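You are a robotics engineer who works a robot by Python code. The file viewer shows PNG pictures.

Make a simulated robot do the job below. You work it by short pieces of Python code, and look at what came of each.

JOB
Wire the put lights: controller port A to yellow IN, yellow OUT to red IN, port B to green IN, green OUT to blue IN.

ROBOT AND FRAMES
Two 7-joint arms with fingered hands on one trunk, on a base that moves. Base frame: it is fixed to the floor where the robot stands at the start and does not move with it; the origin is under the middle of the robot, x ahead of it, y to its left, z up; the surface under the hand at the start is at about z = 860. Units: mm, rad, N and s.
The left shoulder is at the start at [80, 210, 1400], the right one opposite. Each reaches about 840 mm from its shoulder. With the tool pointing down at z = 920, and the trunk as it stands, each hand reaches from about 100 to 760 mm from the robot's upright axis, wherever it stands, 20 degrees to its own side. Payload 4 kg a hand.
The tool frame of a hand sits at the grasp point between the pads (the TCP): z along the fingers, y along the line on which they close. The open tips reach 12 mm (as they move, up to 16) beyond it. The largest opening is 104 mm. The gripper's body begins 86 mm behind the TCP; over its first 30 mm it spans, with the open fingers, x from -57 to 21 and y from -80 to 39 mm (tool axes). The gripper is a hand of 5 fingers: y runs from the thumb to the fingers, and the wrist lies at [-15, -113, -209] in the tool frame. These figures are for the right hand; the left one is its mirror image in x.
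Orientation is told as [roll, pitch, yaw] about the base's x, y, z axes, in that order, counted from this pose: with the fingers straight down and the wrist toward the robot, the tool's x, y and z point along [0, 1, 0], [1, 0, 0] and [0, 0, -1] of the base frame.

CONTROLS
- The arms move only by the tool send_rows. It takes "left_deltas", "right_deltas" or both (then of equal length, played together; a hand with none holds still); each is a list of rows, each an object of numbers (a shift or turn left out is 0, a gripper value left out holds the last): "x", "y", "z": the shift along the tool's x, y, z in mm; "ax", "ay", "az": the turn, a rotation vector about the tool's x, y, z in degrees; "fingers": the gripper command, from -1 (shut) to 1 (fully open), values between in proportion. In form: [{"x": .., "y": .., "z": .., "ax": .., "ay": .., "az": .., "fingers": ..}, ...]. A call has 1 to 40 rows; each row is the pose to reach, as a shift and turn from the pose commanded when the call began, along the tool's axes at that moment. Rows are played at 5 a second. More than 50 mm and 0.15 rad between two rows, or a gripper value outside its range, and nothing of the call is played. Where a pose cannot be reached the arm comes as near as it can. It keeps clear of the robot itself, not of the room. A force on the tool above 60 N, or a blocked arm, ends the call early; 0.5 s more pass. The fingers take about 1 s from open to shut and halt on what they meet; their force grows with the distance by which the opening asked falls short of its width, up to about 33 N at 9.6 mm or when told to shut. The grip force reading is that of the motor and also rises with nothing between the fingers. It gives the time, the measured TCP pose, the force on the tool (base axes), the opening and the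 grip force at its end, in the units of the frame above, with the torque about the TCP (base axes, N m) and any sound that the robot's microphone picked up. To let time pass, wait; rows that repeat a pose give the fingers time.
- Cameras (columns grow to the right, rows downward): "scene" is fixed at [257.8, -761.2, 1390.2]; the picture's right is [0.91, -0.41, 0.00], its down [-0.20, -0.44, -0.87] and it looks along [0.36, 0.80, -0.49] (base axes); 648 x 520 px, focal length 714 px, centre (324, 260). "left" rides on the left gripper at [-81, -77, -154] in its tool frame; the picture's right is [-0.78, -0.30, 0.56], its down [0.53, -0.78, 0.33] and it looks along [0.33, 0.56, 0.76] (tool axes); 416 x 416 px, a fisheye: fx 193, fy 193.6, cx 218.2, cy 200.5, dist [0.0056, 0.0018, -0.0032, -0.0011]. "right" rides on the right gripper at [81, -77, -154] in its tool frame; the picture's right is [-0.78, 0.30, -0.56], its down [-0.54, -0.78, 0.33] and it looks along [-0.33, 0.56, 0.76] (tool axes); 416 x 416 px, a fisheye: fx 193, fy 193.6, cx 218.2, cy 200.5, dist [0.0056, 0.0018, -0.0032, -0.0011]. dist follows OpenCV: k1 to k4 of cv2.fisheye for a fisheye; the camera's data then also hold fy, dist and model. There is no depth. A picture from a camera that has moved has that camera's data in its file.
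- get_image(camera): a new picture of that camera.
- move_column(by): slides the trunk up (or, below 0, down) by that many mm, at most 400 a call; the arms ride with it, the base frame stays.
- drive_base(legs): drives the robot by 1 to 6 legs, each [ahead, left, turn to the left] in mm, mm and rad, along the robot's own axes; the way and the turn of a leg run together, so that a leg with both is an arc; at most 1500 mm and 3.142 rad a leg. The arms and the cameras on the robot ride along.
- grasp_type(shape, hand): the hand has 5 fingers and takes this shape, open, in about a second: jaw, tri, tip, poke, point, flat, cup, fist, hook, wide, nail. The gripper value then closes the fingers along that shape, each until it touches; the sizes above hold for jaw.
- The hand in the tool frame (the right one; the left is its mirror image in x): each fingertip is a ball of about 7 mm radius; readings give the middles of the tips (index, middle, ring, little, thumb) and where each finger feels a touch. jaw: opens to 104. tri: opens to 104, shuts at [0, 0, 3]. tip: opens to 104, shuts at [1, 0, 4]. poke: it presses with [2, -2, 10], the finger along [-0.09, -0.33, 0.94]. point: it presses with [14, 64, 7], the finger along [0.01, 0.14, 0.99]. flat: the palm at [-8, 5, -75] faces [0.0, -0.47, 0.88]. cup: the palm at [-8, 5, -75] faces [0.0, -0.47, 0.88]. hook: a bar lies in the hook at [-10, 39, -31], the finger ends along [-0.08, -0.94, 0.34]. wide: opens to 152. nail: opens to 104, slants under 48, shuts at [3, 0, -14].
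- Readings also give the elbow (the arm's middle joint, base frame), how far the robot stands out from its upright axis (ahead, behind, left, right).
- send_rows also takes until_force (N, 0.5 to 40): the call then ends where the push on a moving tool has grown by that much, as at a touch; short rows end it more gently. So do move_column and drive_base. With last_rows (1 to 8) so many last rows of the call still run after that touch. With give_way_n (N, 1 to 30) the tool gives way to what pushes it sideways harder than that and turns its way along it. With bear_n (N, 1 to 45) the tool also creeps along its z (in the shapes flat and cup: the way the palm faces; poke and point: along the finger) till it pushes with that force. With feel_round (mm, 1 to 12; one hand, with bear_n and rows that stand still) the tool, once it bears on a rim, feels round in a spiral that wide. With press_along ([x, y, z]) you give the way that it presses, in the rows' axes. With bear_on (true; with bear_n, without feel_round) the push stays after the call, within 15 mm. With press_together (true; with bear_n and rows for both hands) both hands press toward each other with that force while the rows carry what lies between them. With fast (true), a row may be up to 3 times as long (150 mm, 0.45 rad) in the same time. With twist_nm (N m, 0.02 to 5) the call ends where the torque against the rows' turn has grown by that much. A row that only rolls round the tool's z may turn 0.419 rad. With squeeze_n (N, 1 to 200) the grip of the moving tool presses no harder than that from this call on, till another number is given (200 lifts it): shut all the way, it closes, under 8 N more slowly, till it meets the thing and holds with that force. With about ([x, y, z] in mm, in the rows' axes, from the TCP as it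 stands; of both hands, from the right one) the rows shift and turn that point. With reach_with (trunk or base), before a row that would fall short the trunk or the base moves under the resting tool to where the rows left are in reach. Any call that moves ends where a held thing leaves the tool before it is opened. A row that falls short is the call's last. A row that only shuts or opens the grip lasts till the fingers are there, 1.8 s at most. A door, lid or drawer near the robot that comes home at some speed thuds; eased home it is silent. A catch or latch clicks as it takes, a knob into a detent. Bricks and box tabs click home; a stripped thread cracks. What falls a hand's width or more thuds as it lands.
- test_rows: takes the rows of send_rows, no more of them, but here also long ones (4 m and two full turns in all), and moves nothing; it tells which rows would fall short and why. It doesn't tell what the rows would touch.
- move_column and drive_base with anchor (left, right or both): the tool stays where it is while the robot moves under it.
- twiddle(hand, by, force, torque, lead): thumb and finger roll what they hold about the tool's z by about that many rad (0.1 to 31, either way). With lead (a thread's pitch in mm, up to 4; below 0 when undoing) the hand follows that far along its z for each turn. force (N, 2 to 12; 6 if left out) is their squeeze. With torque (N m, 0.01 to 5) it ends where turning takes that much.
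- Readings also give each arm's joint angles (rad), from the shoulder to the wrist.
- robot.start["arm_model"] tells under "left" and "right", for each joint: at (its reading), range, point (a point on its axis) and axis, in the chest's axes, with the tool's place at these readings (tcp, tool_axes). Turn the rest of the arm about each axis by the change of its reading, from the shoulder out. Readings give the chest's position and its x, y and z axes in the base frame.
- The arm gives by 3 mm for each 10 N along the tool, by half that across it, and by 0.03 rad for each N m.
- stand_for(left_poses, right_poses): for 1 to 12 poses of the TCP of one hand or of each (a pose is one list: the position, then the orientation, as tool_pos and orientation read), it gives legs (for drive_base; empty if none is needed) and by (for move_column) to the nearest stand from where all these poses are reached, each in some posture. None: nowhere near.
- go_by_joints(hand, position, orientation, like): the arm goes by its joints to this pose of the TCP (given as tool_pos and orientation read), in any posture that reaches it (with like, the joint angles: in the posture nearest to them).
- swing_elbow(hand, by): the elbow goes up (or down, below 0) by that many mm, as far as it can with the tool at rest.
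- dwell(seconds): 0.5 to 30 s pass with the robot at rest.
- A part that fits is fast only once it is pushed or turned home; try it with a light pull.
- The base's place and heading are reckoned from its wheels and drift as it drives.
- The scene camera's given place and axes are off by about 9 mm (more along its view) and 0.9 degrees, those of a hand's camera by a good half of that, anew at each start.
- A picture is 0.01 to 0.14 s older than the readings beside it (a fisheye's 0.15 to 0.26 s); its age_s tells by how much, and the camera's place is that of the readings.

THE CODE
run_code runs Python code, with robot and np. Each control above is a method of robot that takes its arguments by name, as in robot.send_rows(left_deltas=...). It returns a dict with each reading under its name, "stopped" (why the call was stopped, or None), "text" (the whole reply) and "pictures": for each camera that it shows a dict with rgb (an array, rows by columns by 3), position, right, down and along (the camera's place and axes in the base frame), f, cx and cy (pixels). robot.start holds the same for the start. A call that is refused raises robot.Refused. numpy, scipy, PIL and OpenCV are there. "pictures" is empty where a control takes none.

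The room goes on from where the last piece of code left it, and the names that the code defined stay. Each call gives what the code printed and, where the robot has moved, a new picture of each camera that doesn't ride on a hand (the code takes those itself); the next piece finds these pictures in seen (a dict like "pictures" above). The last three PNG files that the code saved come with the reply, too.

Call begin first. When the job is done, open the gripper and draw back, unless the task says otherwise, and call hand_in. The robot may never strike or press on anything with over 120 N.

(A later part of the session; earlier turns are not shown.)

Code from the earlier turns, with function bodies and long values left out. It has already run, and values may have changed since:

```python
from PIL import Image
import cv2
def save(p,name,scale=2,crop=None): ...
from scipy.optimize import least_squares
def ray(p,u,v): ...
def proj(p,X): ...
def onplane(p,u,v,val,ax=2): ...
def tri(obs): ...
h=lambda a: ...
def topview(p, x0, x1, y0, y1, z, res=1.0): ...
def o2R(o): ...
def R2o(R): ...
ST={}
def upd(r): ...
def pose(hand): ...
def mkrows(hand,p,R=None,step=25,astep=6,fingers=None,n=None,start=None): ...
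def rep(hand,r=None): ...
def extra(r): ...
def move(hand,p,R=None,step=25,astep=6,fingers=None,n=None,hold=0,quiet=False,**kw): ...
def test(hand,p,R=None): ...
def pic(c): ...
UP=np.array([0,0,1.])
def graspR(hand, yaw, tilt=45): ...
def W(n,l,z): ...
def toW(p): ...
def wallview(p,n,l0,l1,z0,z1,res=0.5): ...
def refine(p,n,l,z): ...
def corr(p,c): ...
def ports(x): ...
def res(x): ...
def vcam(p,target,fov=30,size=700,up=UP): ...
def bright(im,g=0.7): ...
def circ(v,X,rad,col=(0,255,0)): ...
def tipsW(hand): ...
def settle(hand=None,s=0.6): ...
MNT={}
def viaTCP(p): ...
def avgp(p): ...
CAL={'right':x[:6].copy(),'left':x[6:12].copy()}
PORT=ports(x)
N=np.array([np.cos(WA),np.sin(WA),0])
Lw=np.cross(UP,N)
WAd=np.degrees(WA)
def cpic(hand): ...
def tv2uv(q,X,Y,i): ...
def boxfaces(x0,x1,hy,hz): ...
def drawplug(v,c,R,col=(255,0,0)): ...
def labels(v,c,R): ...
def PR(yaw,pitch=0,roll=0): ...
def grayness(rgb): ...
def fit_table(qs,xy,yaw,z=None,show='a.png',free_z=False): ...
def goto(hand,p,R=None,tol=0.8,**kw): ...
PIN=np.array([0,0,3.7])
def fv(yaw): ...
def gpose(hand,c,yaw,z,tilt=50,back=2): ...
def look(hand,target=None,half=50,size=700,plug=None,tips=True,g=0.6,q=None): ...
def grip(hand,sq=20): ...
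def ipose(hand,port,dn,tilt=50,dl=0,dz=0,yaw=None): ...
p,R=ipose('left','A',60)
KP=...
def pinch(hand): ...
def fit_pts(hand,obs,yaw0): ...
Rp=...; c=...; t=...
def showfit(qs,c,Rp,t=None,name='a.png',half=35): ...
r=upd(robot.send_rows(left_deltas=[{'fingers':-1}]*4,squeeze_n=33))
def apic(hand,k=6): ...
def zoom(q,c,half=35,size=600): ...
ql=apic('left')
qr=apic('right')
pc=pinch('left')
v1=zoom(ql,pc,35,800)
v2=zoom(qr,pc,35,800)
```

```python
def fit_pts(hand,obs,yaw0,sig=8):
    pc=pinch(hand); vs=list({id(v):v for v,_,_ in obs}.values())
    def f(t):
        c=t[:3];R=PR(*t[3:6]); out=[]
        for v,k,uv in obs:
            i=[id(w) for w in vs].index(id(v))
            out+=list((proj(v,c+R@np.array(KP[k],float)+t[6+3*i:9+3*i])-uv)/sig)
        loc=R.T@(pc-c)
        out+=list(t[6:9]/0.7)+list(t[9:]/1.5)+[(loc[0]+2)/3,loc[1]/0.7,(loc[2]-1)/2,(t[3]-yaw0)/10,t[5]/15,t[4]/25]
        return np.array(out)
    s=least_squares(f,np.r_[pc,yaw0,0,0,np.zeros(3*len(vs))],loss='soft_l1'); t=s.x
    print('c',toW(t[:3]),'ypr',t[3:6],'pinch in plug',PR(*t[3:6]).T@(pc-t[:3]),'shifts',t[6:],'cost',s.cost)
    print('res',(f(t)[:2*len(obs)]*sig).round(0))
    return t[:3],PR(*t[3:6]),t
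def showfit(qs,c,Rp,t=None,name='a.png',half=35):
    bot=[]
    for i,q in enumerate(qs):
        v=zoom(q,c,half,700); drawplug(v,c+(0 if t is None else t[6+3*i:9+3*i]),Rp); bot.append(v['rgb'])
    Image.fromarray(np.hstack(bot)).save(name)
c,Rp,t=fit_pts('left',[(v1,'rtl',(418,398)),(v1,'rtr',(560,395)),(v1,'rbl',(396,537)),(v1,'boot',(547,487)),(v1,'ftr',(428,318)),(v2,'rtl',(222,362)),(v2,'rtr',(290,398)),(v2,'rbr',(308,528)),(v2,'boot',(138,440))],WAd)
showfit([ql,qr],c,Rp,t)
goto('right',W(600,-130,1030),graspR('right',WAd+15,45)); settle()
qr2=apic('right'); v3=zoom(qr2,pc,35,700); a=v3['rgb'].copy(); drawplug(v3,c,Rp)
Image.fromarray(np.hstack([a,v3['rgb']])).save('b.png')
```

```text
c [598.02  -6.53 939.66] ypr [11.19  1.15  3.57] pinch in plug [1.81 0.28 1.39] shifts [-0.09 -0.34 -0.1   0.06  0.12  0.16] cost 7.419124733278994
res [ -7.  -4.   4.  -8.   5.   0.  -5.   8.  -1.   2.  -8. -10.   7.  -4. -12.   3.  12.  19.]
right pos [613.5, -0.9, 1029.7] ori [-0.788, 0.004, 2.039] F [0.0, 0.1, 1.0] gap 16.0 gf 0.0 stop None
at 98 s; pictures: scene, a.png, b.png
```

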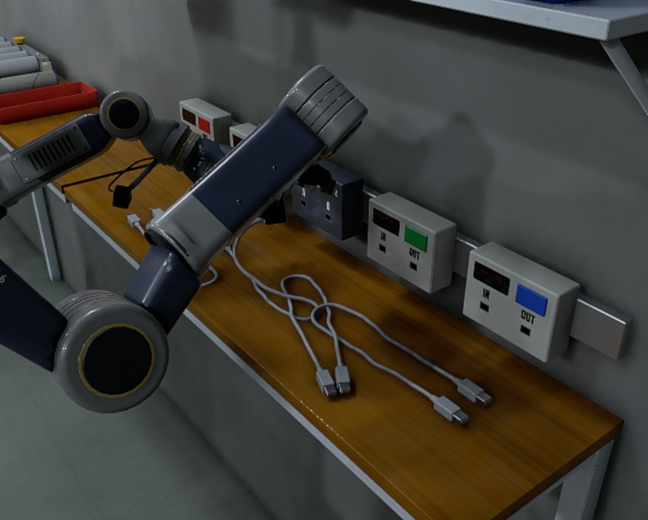

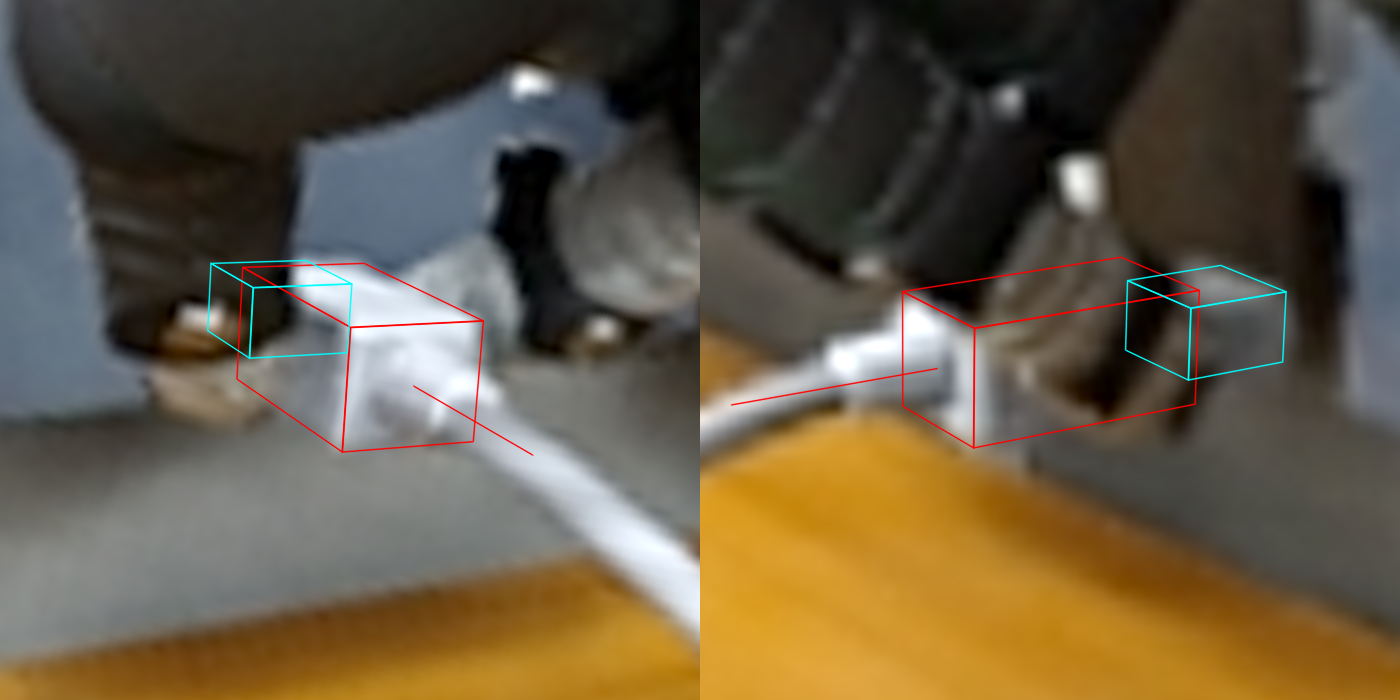

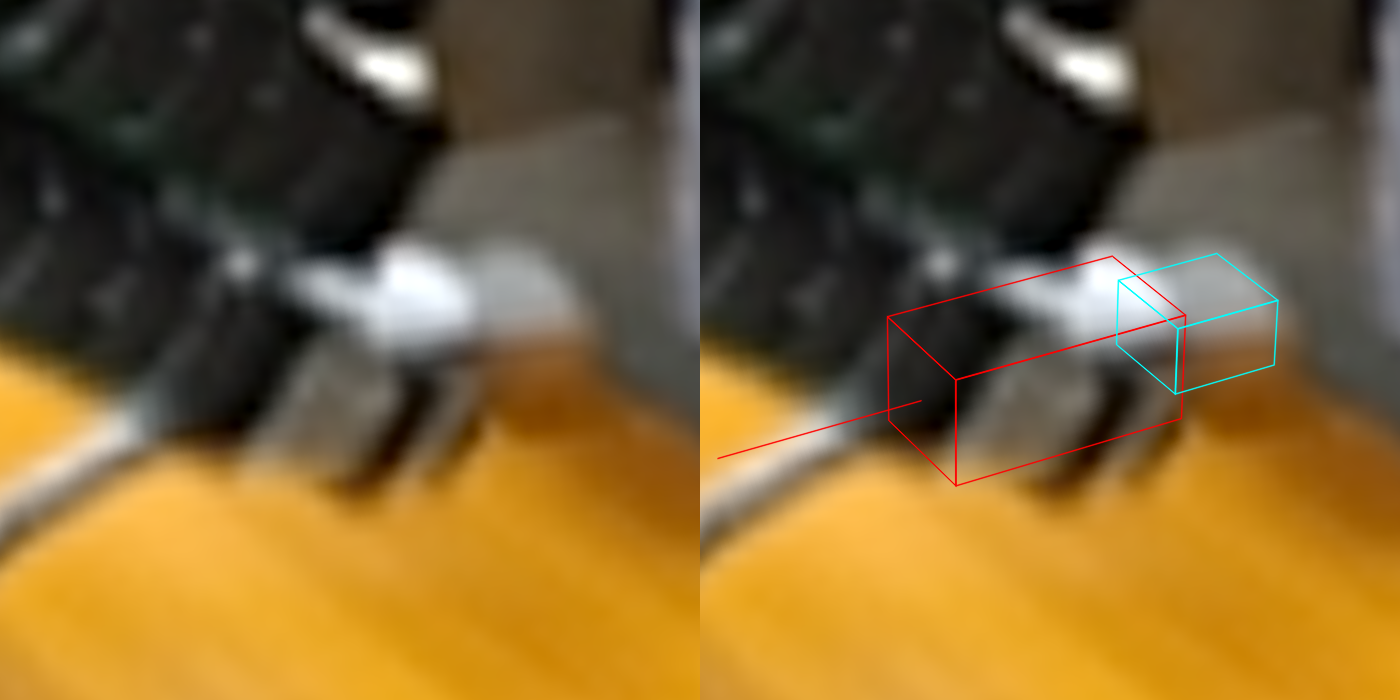

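```python
REL={}
def setrel(hand,c,Rp):
    p0,R=pose(hand); REL[hand]=(R.T@(c-p0),R.T@Rp)
def plugnow(hand):
    p0,R=pose(hand); return p0+R@REL[hand][0],R@REL[hand][1]
def plugpose(hand,port,gap,dl=0,dz=0,Rp=None):
    Rp=PR(WAd) if Rp is None else Rp
    c=PORT[port]-gap*N+dl*Lw+dz*UP-25*Rp[:,0]
    R=Rp@REL[hand][1].T; return c-R@REL[hand][0],R
def drawport(v,port,col=(0,255,0)):
    P4=np.array([PORT[port]+a*6.3*Lw+b*4.4*UP for a,b in((1,1),(1,-1),(-1,-1),(-1,1))])
    cv2.polylines(v['rgb'],[(proj(v,P4)*16).astype(np.int32)],True,col,1,cv2.LINE_AA,4)
def both(hand,port,name='a.png',half=35,k=3):
    settle(); top=[];bot=[]; c,Rp=plugnow(hand); out=[]
    for hd in('left','right'):
        q=apic(hd,k); v=zoom(q,c+15*Rp[:,0],half,600); top.append(v['rgb'].copy()); drawplug(v,c,Rp); drawport(v,port); bot.append(v['rgb']); out.append((q,v))
    Image.fromarray(np.vstack([np.hstack(top),np.hstack(bot)])).save(name)
    print('tip rel port (n,l,z)',toW(c+25*Rp[:,0]-PORT[port]))
    return out
setrel('left',c,PR(11.2,1.5,5))
goto('right',W(615,-130,985),graspR('right',WAd+12,45))
goto('left',*plugpose('left','A',5),step=5)
o=both('left','A')
```

```text
right pos [627.7, 3.4, 986.6] ori [-0.785, 0.002, 1.992] F [-0.6, -0.2, 1.2] gap 16.0 gf 0.1 stop None
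left pos [620.4, 125.8, 950.1] ori [0.848, -0.08, -1.339] F [0.1, 0.7, 0.0] gap 8.2 gf 14.9 stop None
tip rel port (n,l,z) [-4.82 -0.01  0.11]
at 106 s; pictures: scene, a.png
```

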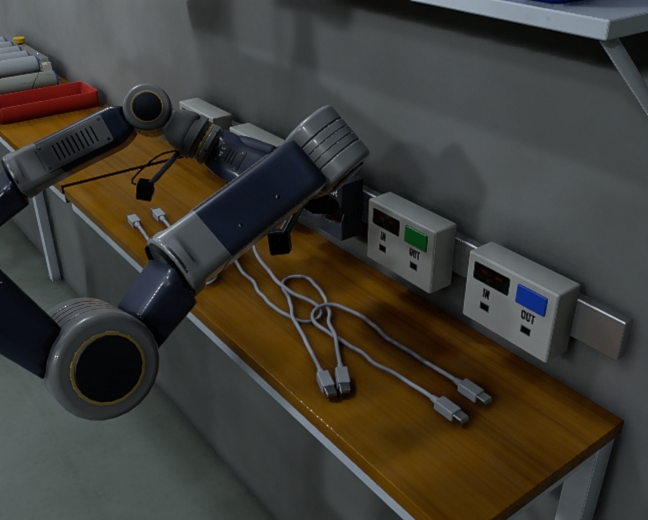

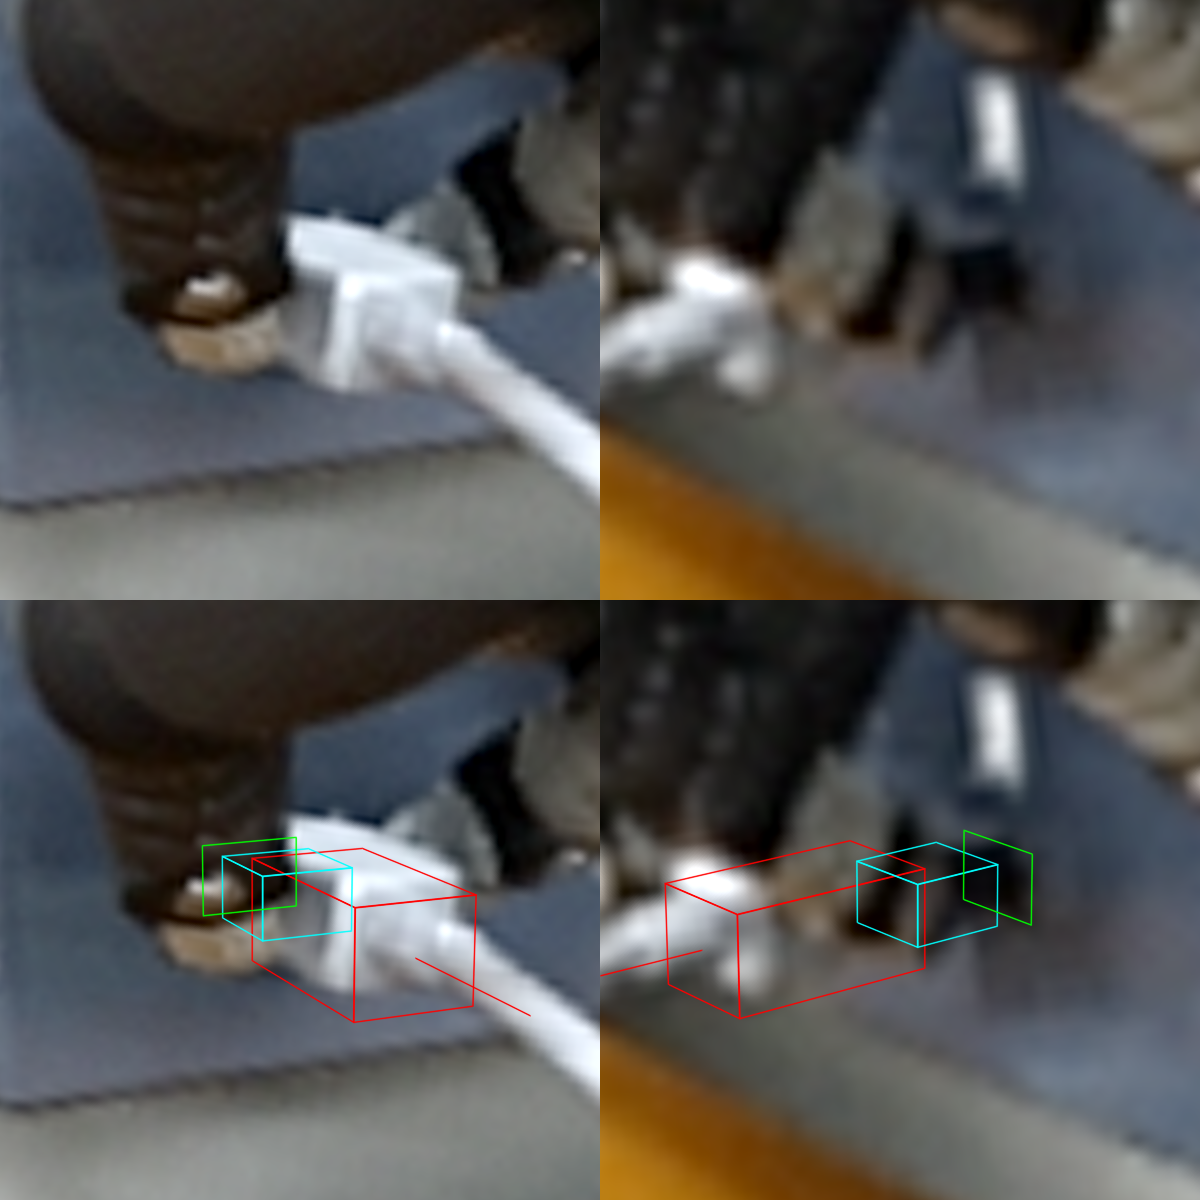

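```python
print(ST['left_fingertips'],ST['left_touch'],ST['left_finger_gap'],ST['left_finger_force'])
print([toW(a) for a in tipsW('left')], toW(plugnow('left')[0]))
settle(s=1.0)
print(ST['left_fingertips'],ST['left_touch'],ST['left_finger_gap'],ST['left_finger_force'])
ql=apic('left'); v1=zoom(ql,pinch('left'),35,800); a=v1['rgb'].copy()
for tt in tipsW('left'): circ(v1,tt,7)
Image.fromarray(np.hstack([a,v1['rgb']])).save('a.png')
```

```text
[[0.0, 11.0, 4.6], [8.5, -1.9, -58.7], [25.0, -3.8, -64.9], [37.4, -5.0, -70.0], [-0.5, -13.2, 3.5]] [[-0.8, 7.1, 3.6], None, None, None, [-0.3, -8.6, 3.6]] 8.2 14.8
[array([636.56, -19.09, 947.65]), array([634.95,   5.04, 946.06])] [631.76  -7.45 943.41]
[[0.0, 11.0, 4.6], [8.5, -1.9, -58.7], [25.0, -3.8, -64.9], [37.4, -5.0, -70.0], [-0.5, -13.2, 3.5]] [[-1.6, 6.8, 4.9], None, None, None, [0.3, -7.5, 2.9]] 8.2 14.5
at 107 s; pictures: scene, a.png
```

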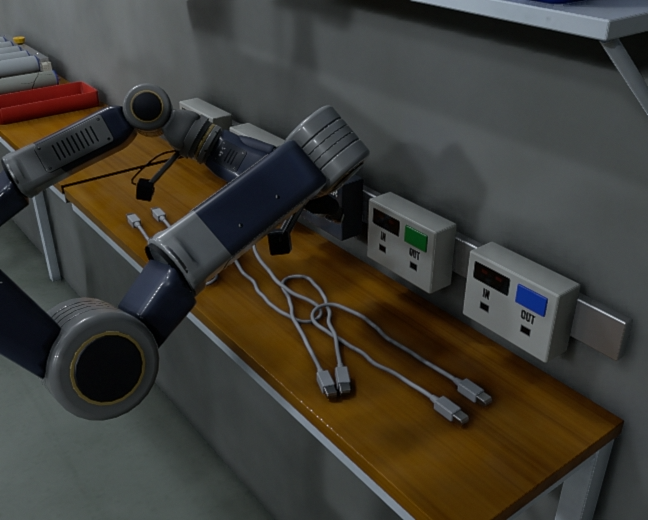

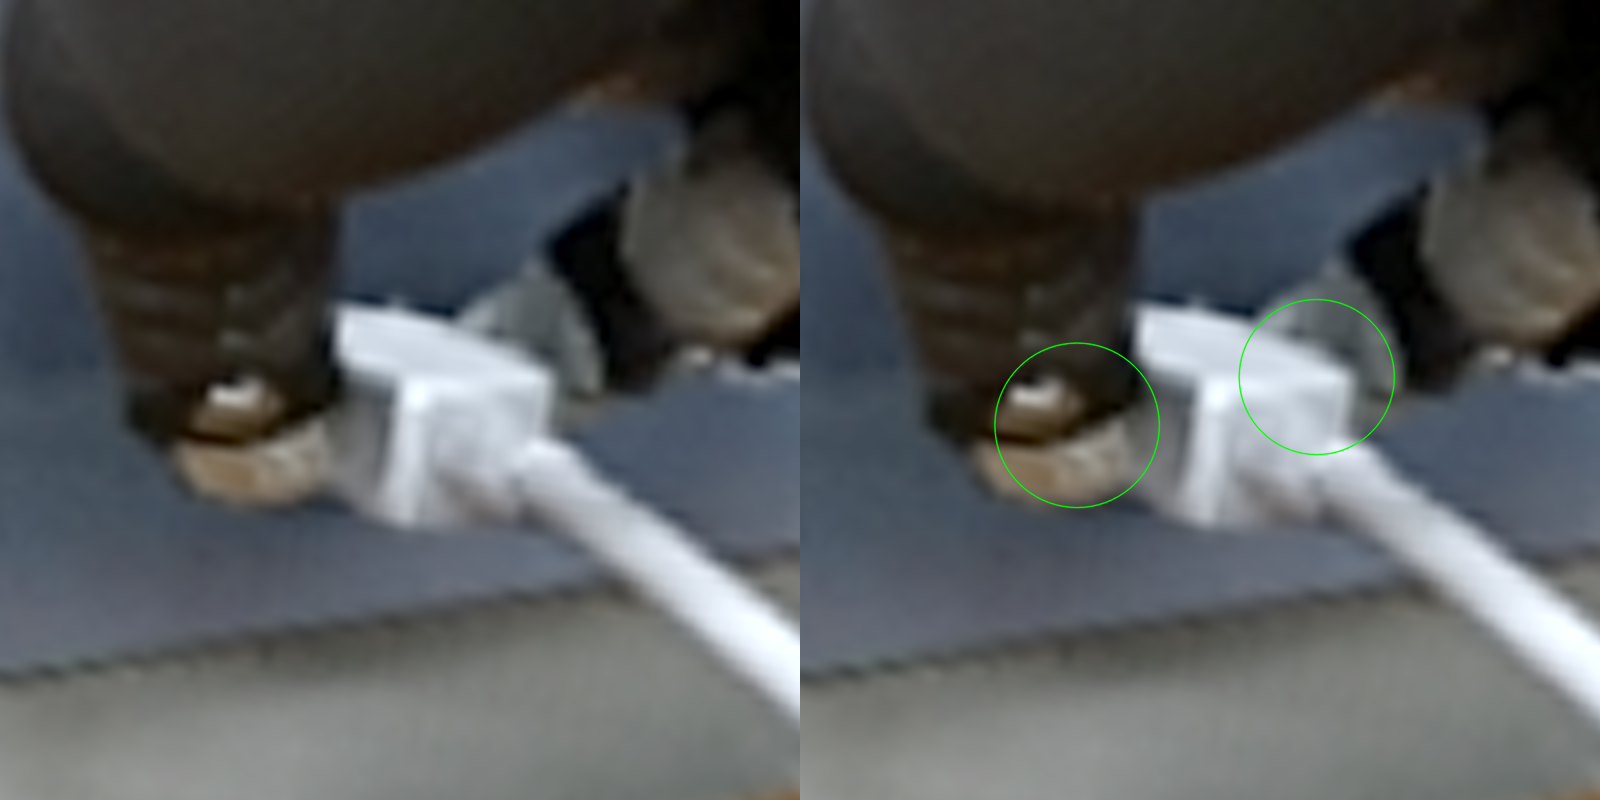

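```python
RAW={}
def upd(r):
    for k,v in r.items():
        if k!='pictures': ST[k]=v; RAW[k]=v
    return r
RAW.update(ST)
def cpic(hand):
    p=robot.get_image(camera=hand)['pictures'][hand]; p['hand']=hand
    p['pose']=(np.array(RAW[hand+'_tool_pos'],float),o2R(RAW[hand+'_orientation']))
    a=avgp(p); t,M=MNT[hand]; A=np.stack([a['right'],a['down'],a['along']],1); U,_,Vt=np.linalg.svd(A); R=U@Vt@M.T
    p0=a['position']-R@t; ST[hand+'_tool_pos']=list(p0.round(2)); ST[hand+'_orientation']=list(R2o(R).round(4))
    q=corr(a,CAL[hand]); q['pose']=(p0,R); return q
def rep(hand,r=None):
    r=r or ST
    print(hand,'W',toW(r[hand+'_tool_pos']),'ori',np.degrees(r[hand+'_orientation']).round(1),'F(n,l,z)',toW(r[hand+'_ft_force']).round(1),'gap',r[hand+'_finger_gap'],'gf',r[hand+'_finger_force'])
pcv=pinch('left'); ql=apic('left'); qr=apic('right')
v1=zoom(ql,pcv,35,800); v2=zoom(qr,pcv,35,800); rep('left')
c,Rp,t=fit_pts('left',[(v1,'rtl',(412,388)),(v1,'rtr',(556,375)),(v1,'rbl',(400,527)),(v1,'rbr',(548,510)),(v1,'boot',(549,475)),(v1,'ftr',(415,305))],WAd)
a=np.hstack([v1['rgb'],v2['rgb']]).copy(); drawplug(v1,c,Rp); drawplug(v2,c,Rp); drawport(v2,'A')
Image.fromarray(np.vstack([a,np.hstack([v1['rgb'],v2['rgb']])])).save('a.png')
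```

```text
left W [633.6   -8.11 950.33] ori [ 48.6  -4.5 -76.7] F(n,l,z) [-0.2 -0.1 -0.3] gap 8.2 gf 14.5
c [635.78  -7.38 946.15] ypr [13.95  3.02  1.8 ] pinch in plug [0.75 0.21 1.19] shifts [-0.06 -0.23 -0.04] cost 1.3736971265301912
res [-1. -4.  2. -3.  3. -1.  1. -0. -4.  7. -3.  2.]
at 107 s; pictures: a.png
```

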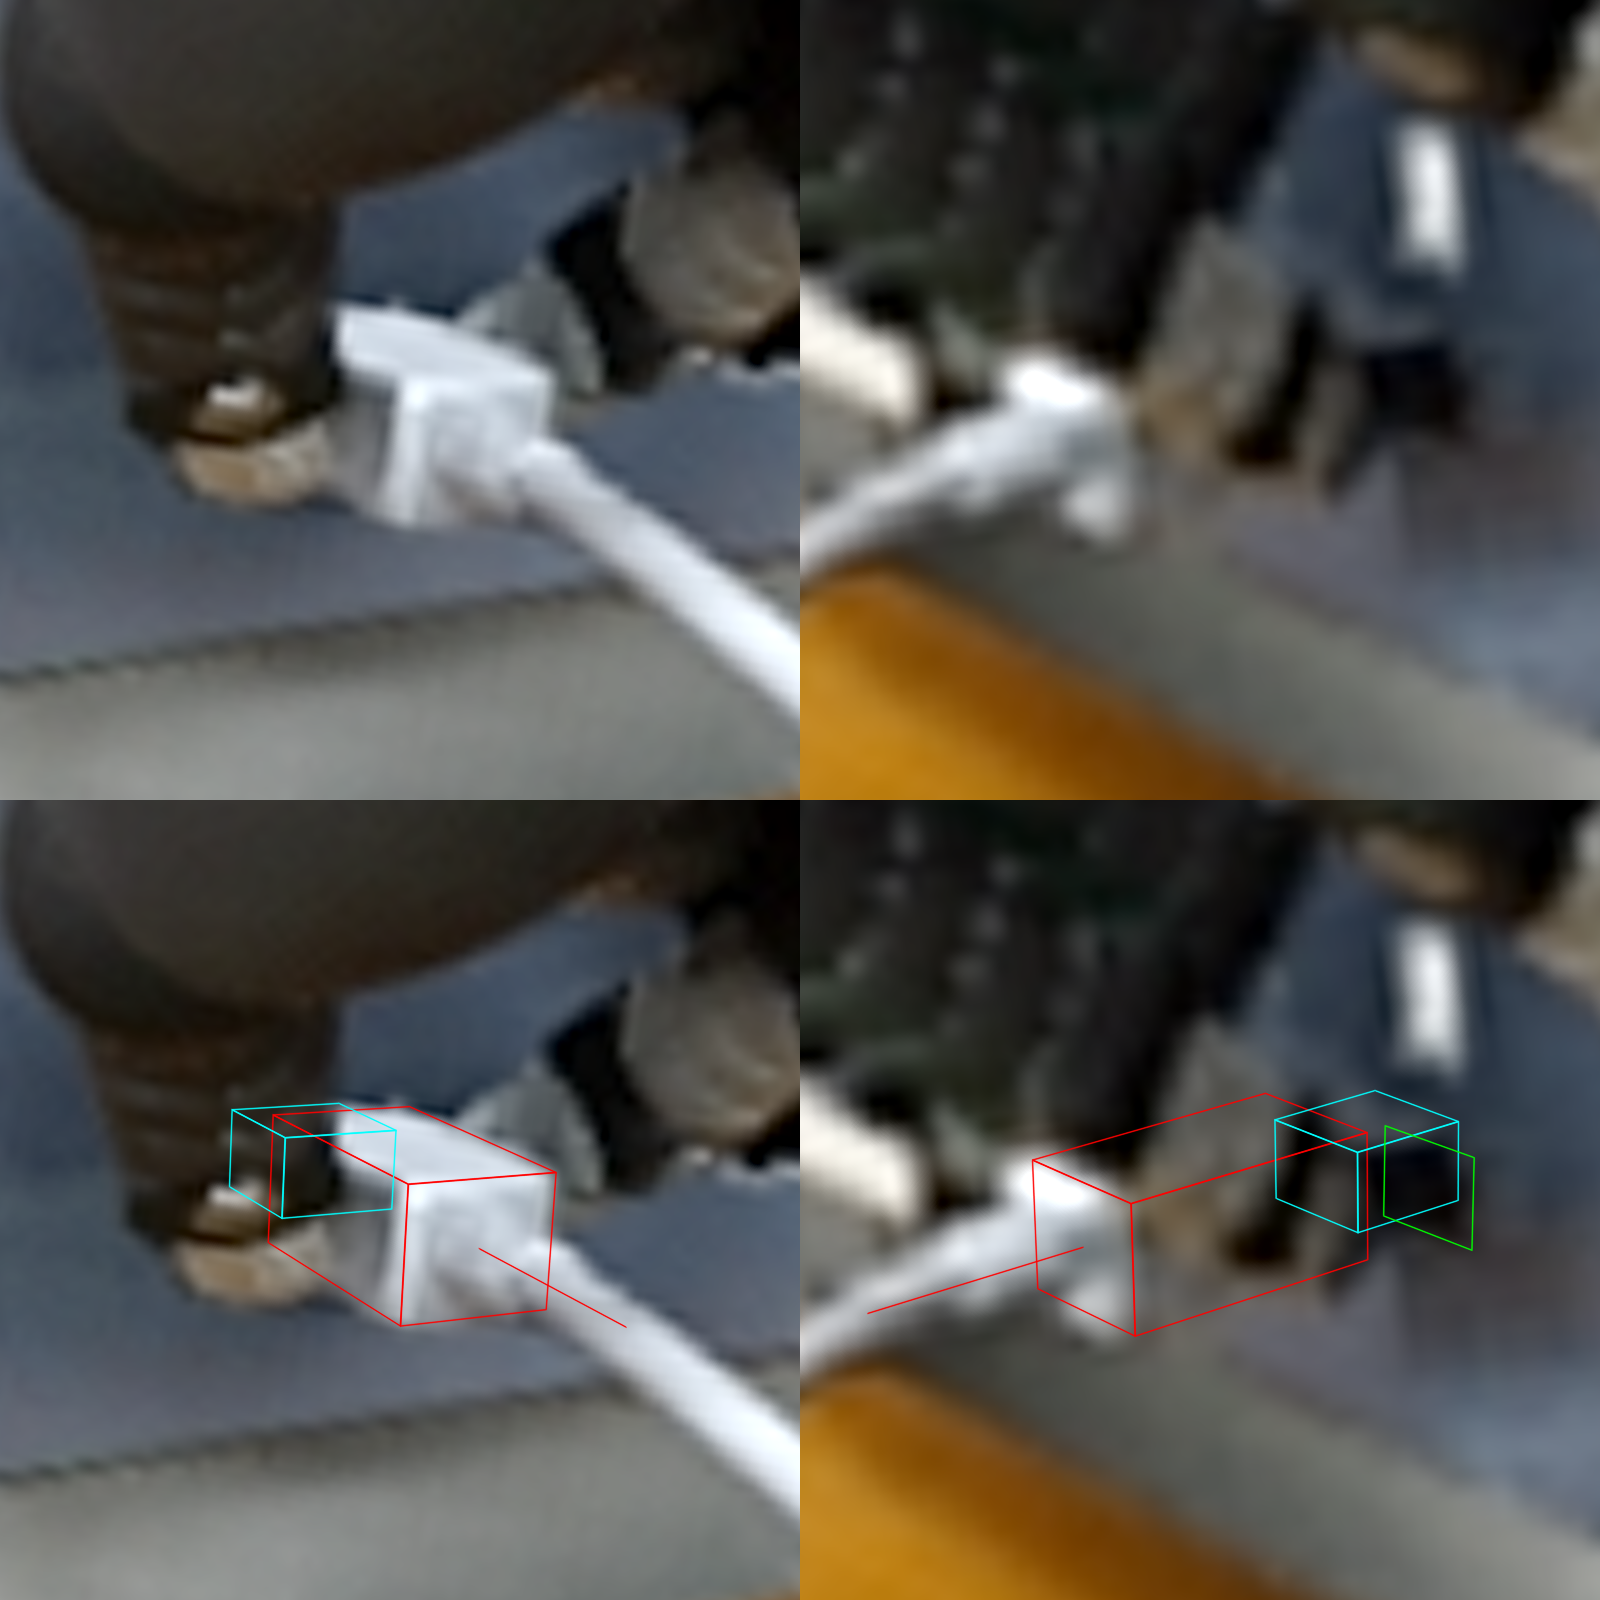

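```python
setrel('left',W(634,-7,946.2),PR(13,2.5,2))
goto('left',*plugpose('left','A',4),step=5); settle(); cpic('left')
def tiprel(hand,port):
    c,Rp=plugnow(hand); return toW(c+25*Rp[:,0]-PORT[port])
print(tiprel('left','A'))
def shift(hand,dn=0,dl=0,dz=0,step=1.0,**kw):
    p0,R=pose(hand); return move(hand,p0+W(dn,dl,dz),step=step,**kw)
r=shift('left',dn=14,step=1,until_force=4)
print(tiprel('left','A'))
o=both('left','A'); rep('left')
```

```text
left W [632.05  -8.07 948.  ] ori [ 46.2  -6.7 -77. ] F(n,l,z) [ 0.2  0.7 -0.1] gap 8.2 gf 15.2
[-3.62  0.23  0.01]
left W [639.96  -7.94 945.3 ] ori [ 46.2  -6.7 -77. ] F(n,l,z) [1.5 0.6 0.3] gap 7.6 gf 32.5
  > left_touch: [[-1.7, 8.1, 3.8], -, -, -, [-0.1, -6.8, 1.8]]
  > stopped in row 12 (left hand): the force on the tool changed by as much as was asked; the commanded pose now lies on the row's line, as far along as the tool got
[ 3.62  0.56 -2.28]
tip rel port (n,l,z) [ 3.65  0.25 -2.18]
left W [639.79  -9.02 946.04] ori [ 46.2  -6.7 -77. ] F(n,l,z) [0.6 0.1 0.6] gap 9.0 gf 14.7
at 111 s; pictures: scene, a.png
```

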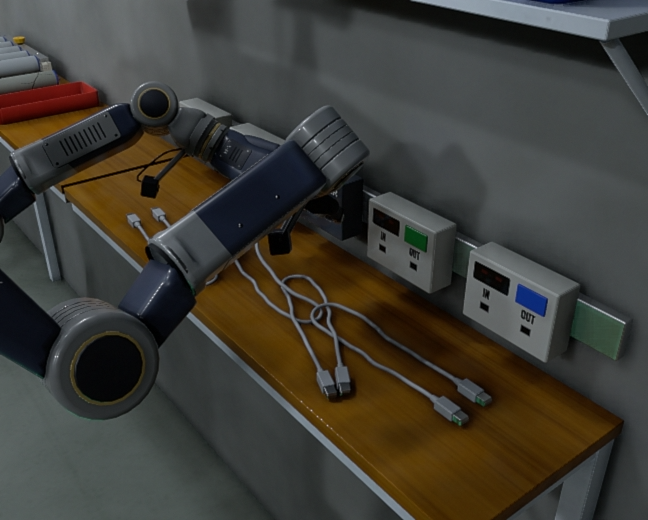

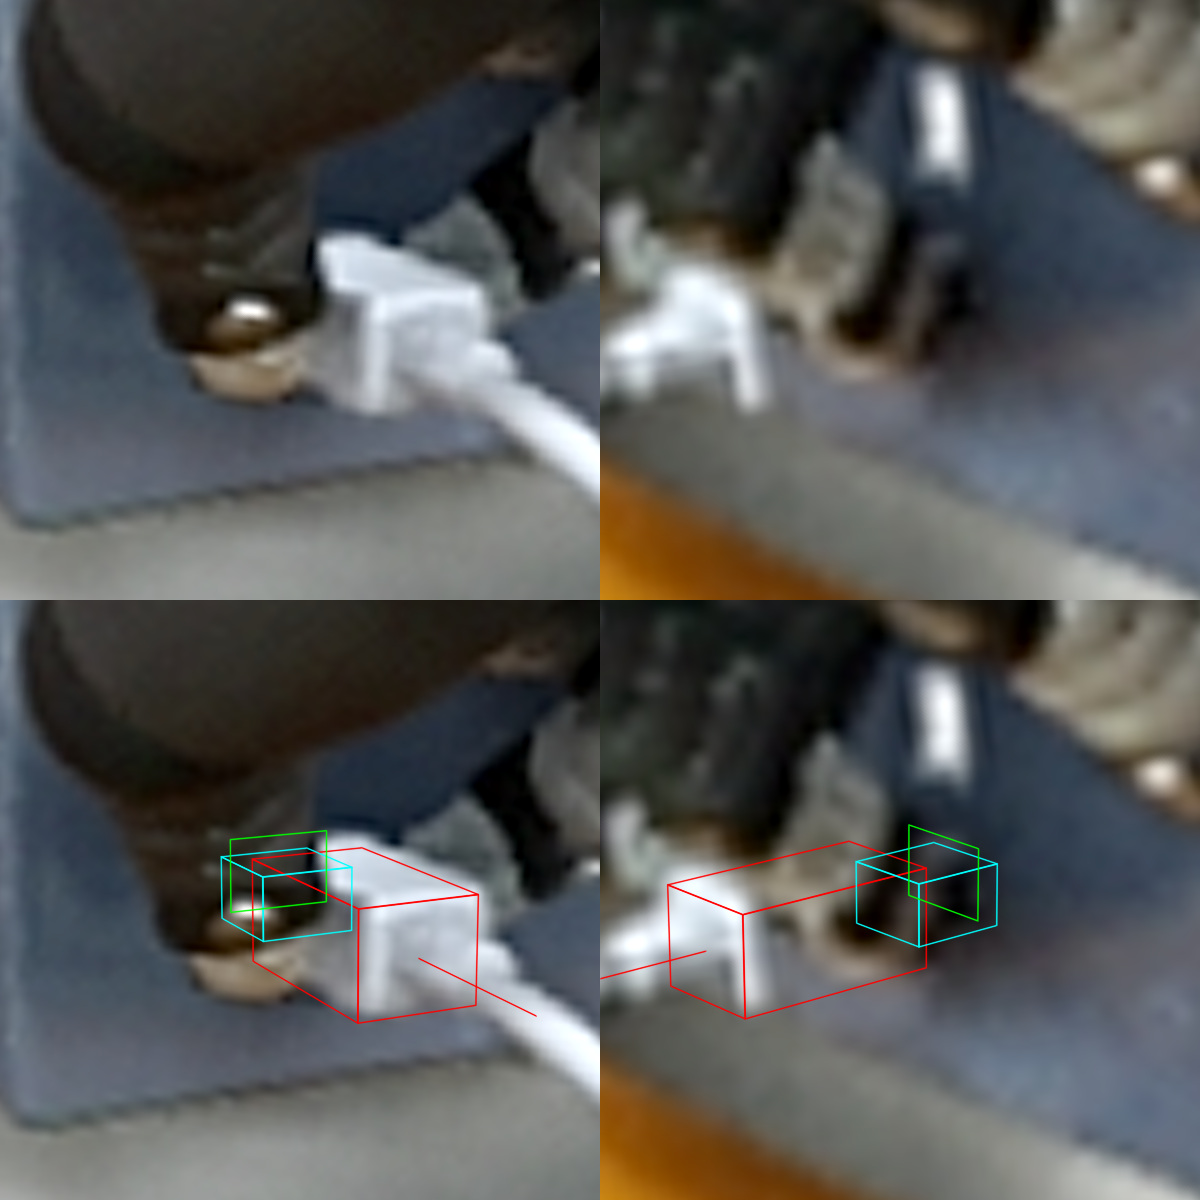

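```python
r=shift('left',dn=12,dz=1,step=0.7,until_force=12)
print(tiprel('left','A'), r['left_fingertips'], r['left_ft_torque'])
o=both('left','A'); rep('left')
```

```text
left W [643.76  -8.35 947.9 ] ori [ 45.7  -6.6 -77.2] F(n,l,z) [-4.7  1.9  0. ] gap 8.3 gf 33.2
  > left_touch: [[-0.7, 7.2, 3.6], -, -, -, [-0.8, -7.7, 2.3]]
  > stopped in row 17 (left hand): the force on the tool changed by as much as was asked; the commanded pose now lies on the row's line, as far along as the tool got
[7.39 0.03 0.12] [[0.0, 11.0, 4.6], [7.5, -2.2, -58.3], [25.6, -4.5, -65.8], [37.1, -5.0, -71.3], [-1.5, -12.9, 2.3]] [0.01, 0.0, 0.03]
tip rel port (n,l,z) [7.33 0.2  0.12]
left W [643.84  -8.82 948.4 ] ori [ 45.7  -6.6 -77.3] F(n,l,z) [-3.   1.1  0.1] gap 8.3 gf 33.0
at 116 s; pictures: scene, a.png
```

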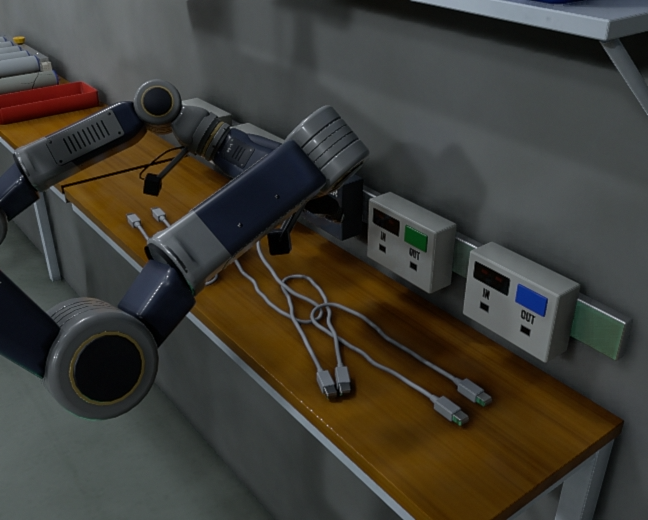

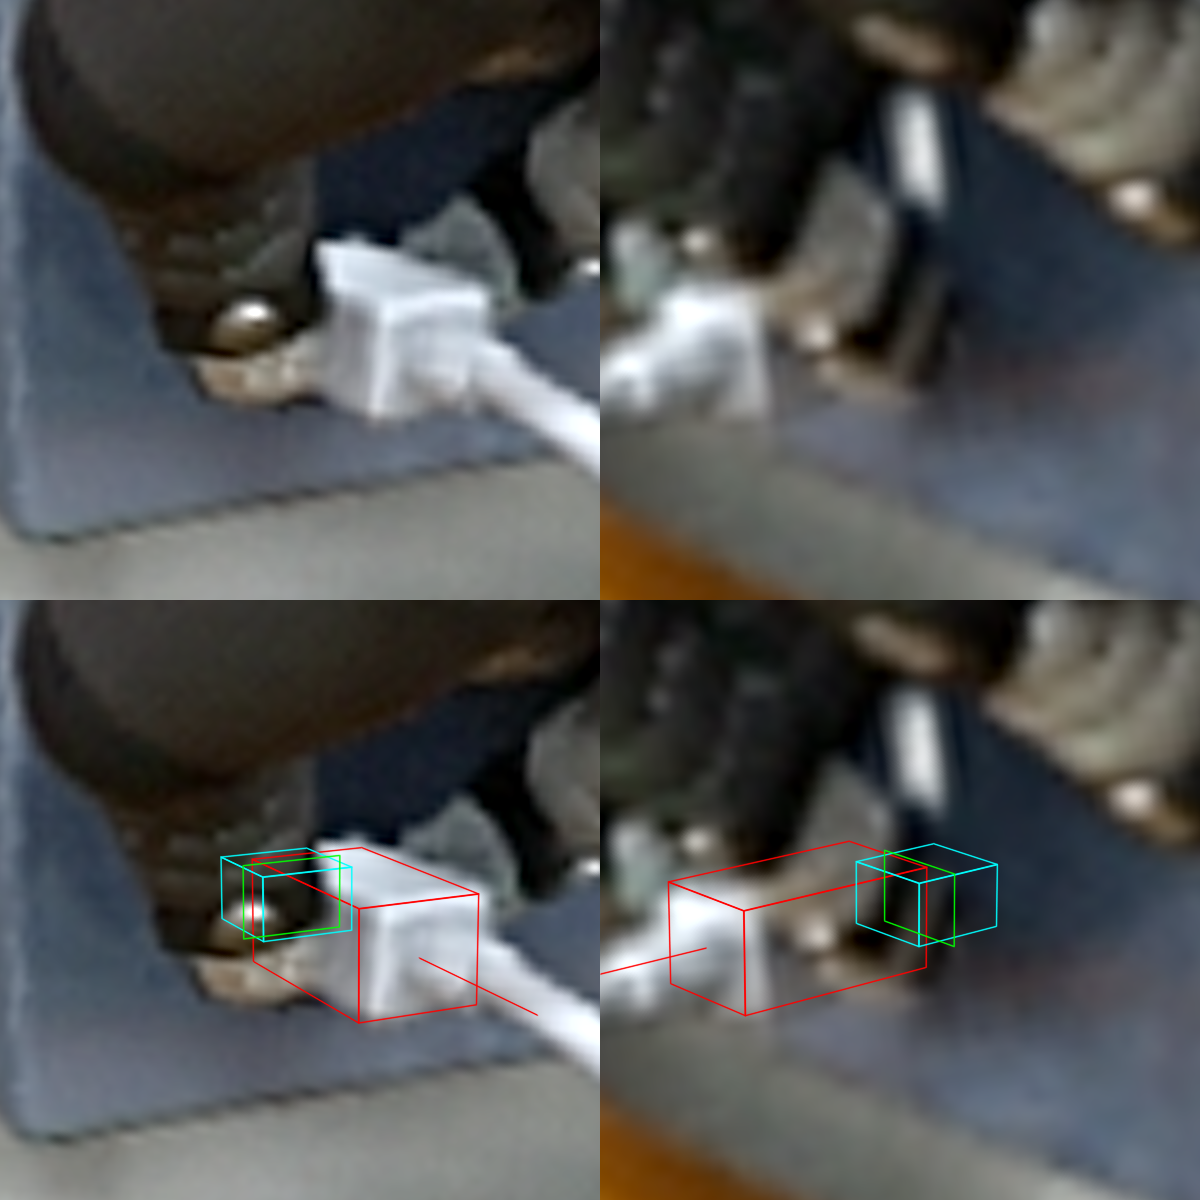

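```python
def bear(hand,F,n=8,**kw):
    p0,R=pose(hand); d=R.T@N
    r=upd(robot.send_rows(**{hand+'_deltas':[{'x':0.0}]*n},bear_n=F,press_along=[float(a) for a in d],**kw)); rep(hand); extra(r); return r
r=bear('left',18,10)
print(tiprel('left','A'), r['left_fingertips'], r['left_ft_torque'])
o=both('left','A'); rep('left')
```

```text
left W [646.84  -8.3  947.5 ] ori [ 45.3  -6.6 -77.4] F(n,l,z) [-18.6   4.6   0.7] gap 8.4 gf 33.2
  > left_touch: [[-1.1, 7.4, 3.1], -, -, -, [-2.4, -7.8, 2.6]]
[10.44 -0.01 -0.46] [[-1.4, 10.2, 3.8], [7.5, -2.2, -58.3], [25.6, -4.5, -65.8], [37.1, -5.0, -71.3], [-2.4, -11.6, 2.2]] [0.1, 0.03, 0.02]
tip rel port (n,l,z) [10.46  0.09 -0.46]
left W [645.86  -9.43 948.25] ori [ 45.3  -6.6 -77.5] F(n,l,z) [-17.9   3.2   0.3] gap 8.4 gf 33.2
at 119 s; pictures: scene, a.png
```

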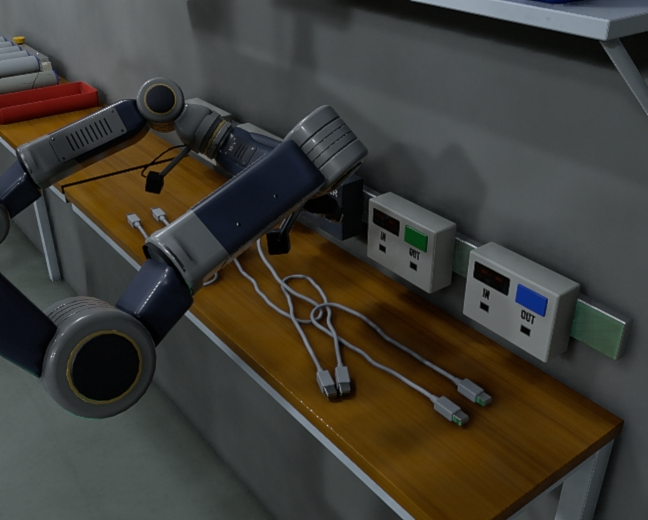

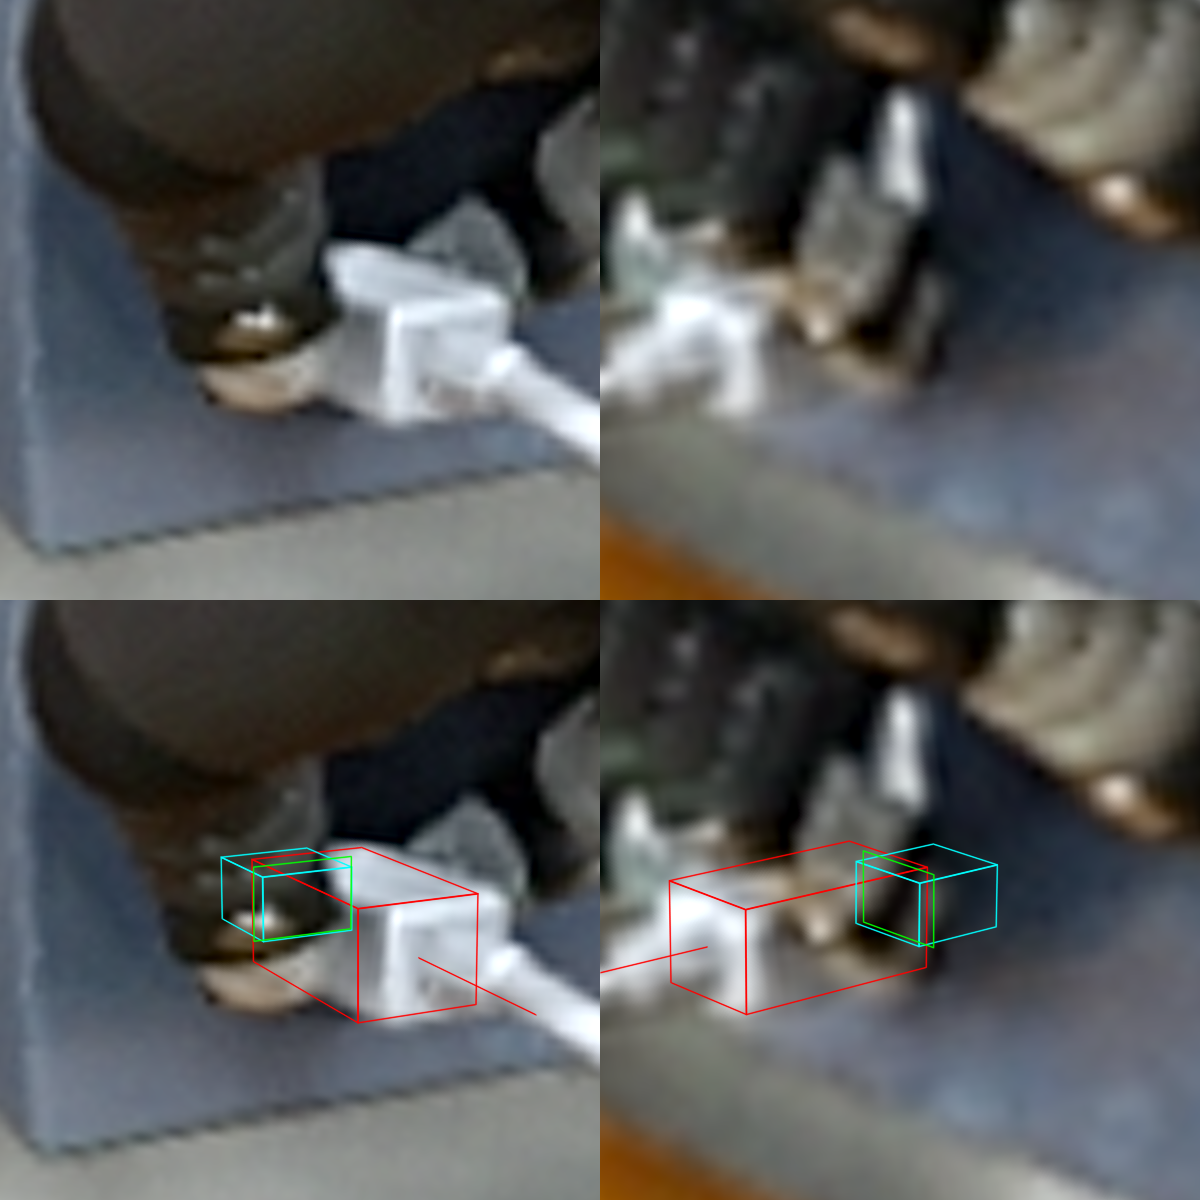

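```python
def bearmove(hand,F,pts,**kw):
    p0,R=pose(hand); rows=[]
    for dl,dz in pts:
        d=R.T@W(0,dl,dz); rows.append(dict(x=float(d[0]),y=float(d[1]),z=float(d[2])))
    r=upd(robot.send_rows(**{hand+'_deltas':rows},bear_n=F,press_along=[float(a) for a in R.T@N],**kw)); rep(hand); extra(r); return r
r=bearmove('left',18,[(0.5,0),(1,0),(1.5,0),(2,0),(2,0),(2,0),(2,0)]); print(tiprel('left','A'))
def unload(hand,tol=1.5):
    for i in range(4):
        r=settle(s=0.5); F=toW(r[hand+'_mean force'])
        if np.linalg.norm(F)<tol: break
        shift(hand,*(F*0.33),step=2,quiet=True)
    print('unloaded',F); return F
unload('left'); print(tiprel('left','A'))
o=both('left','A'); rep('left')
```

```text
left W [649.69  -9.32 948.5 ] ori [ 45.3  -6.7 -77.4] F(n,l,z) [-10.8   0.6  -0.6] gap 8.3 gf 33.0
  > left_touch: [[-0.9, 7.1, 2.7], -, -, -, [-1.8, -8.4, 2.0]]
  > heard: snap
[13.29 -1.05  0.54]
unloaded [-1.99 -1.24 -1.03]
[11.41  1.09 -0.73]
tip rel port (n,l,z) [11.37  0.81 -0.68]
left W [648.4   -8.29 946.82] ori [ 45.8  -6.7 -77.4] F(n,l,z) [-1.  -2.3 -0.4] gap 8.3 gf 29.7
at 125 s; pictures: scene, a.png
```

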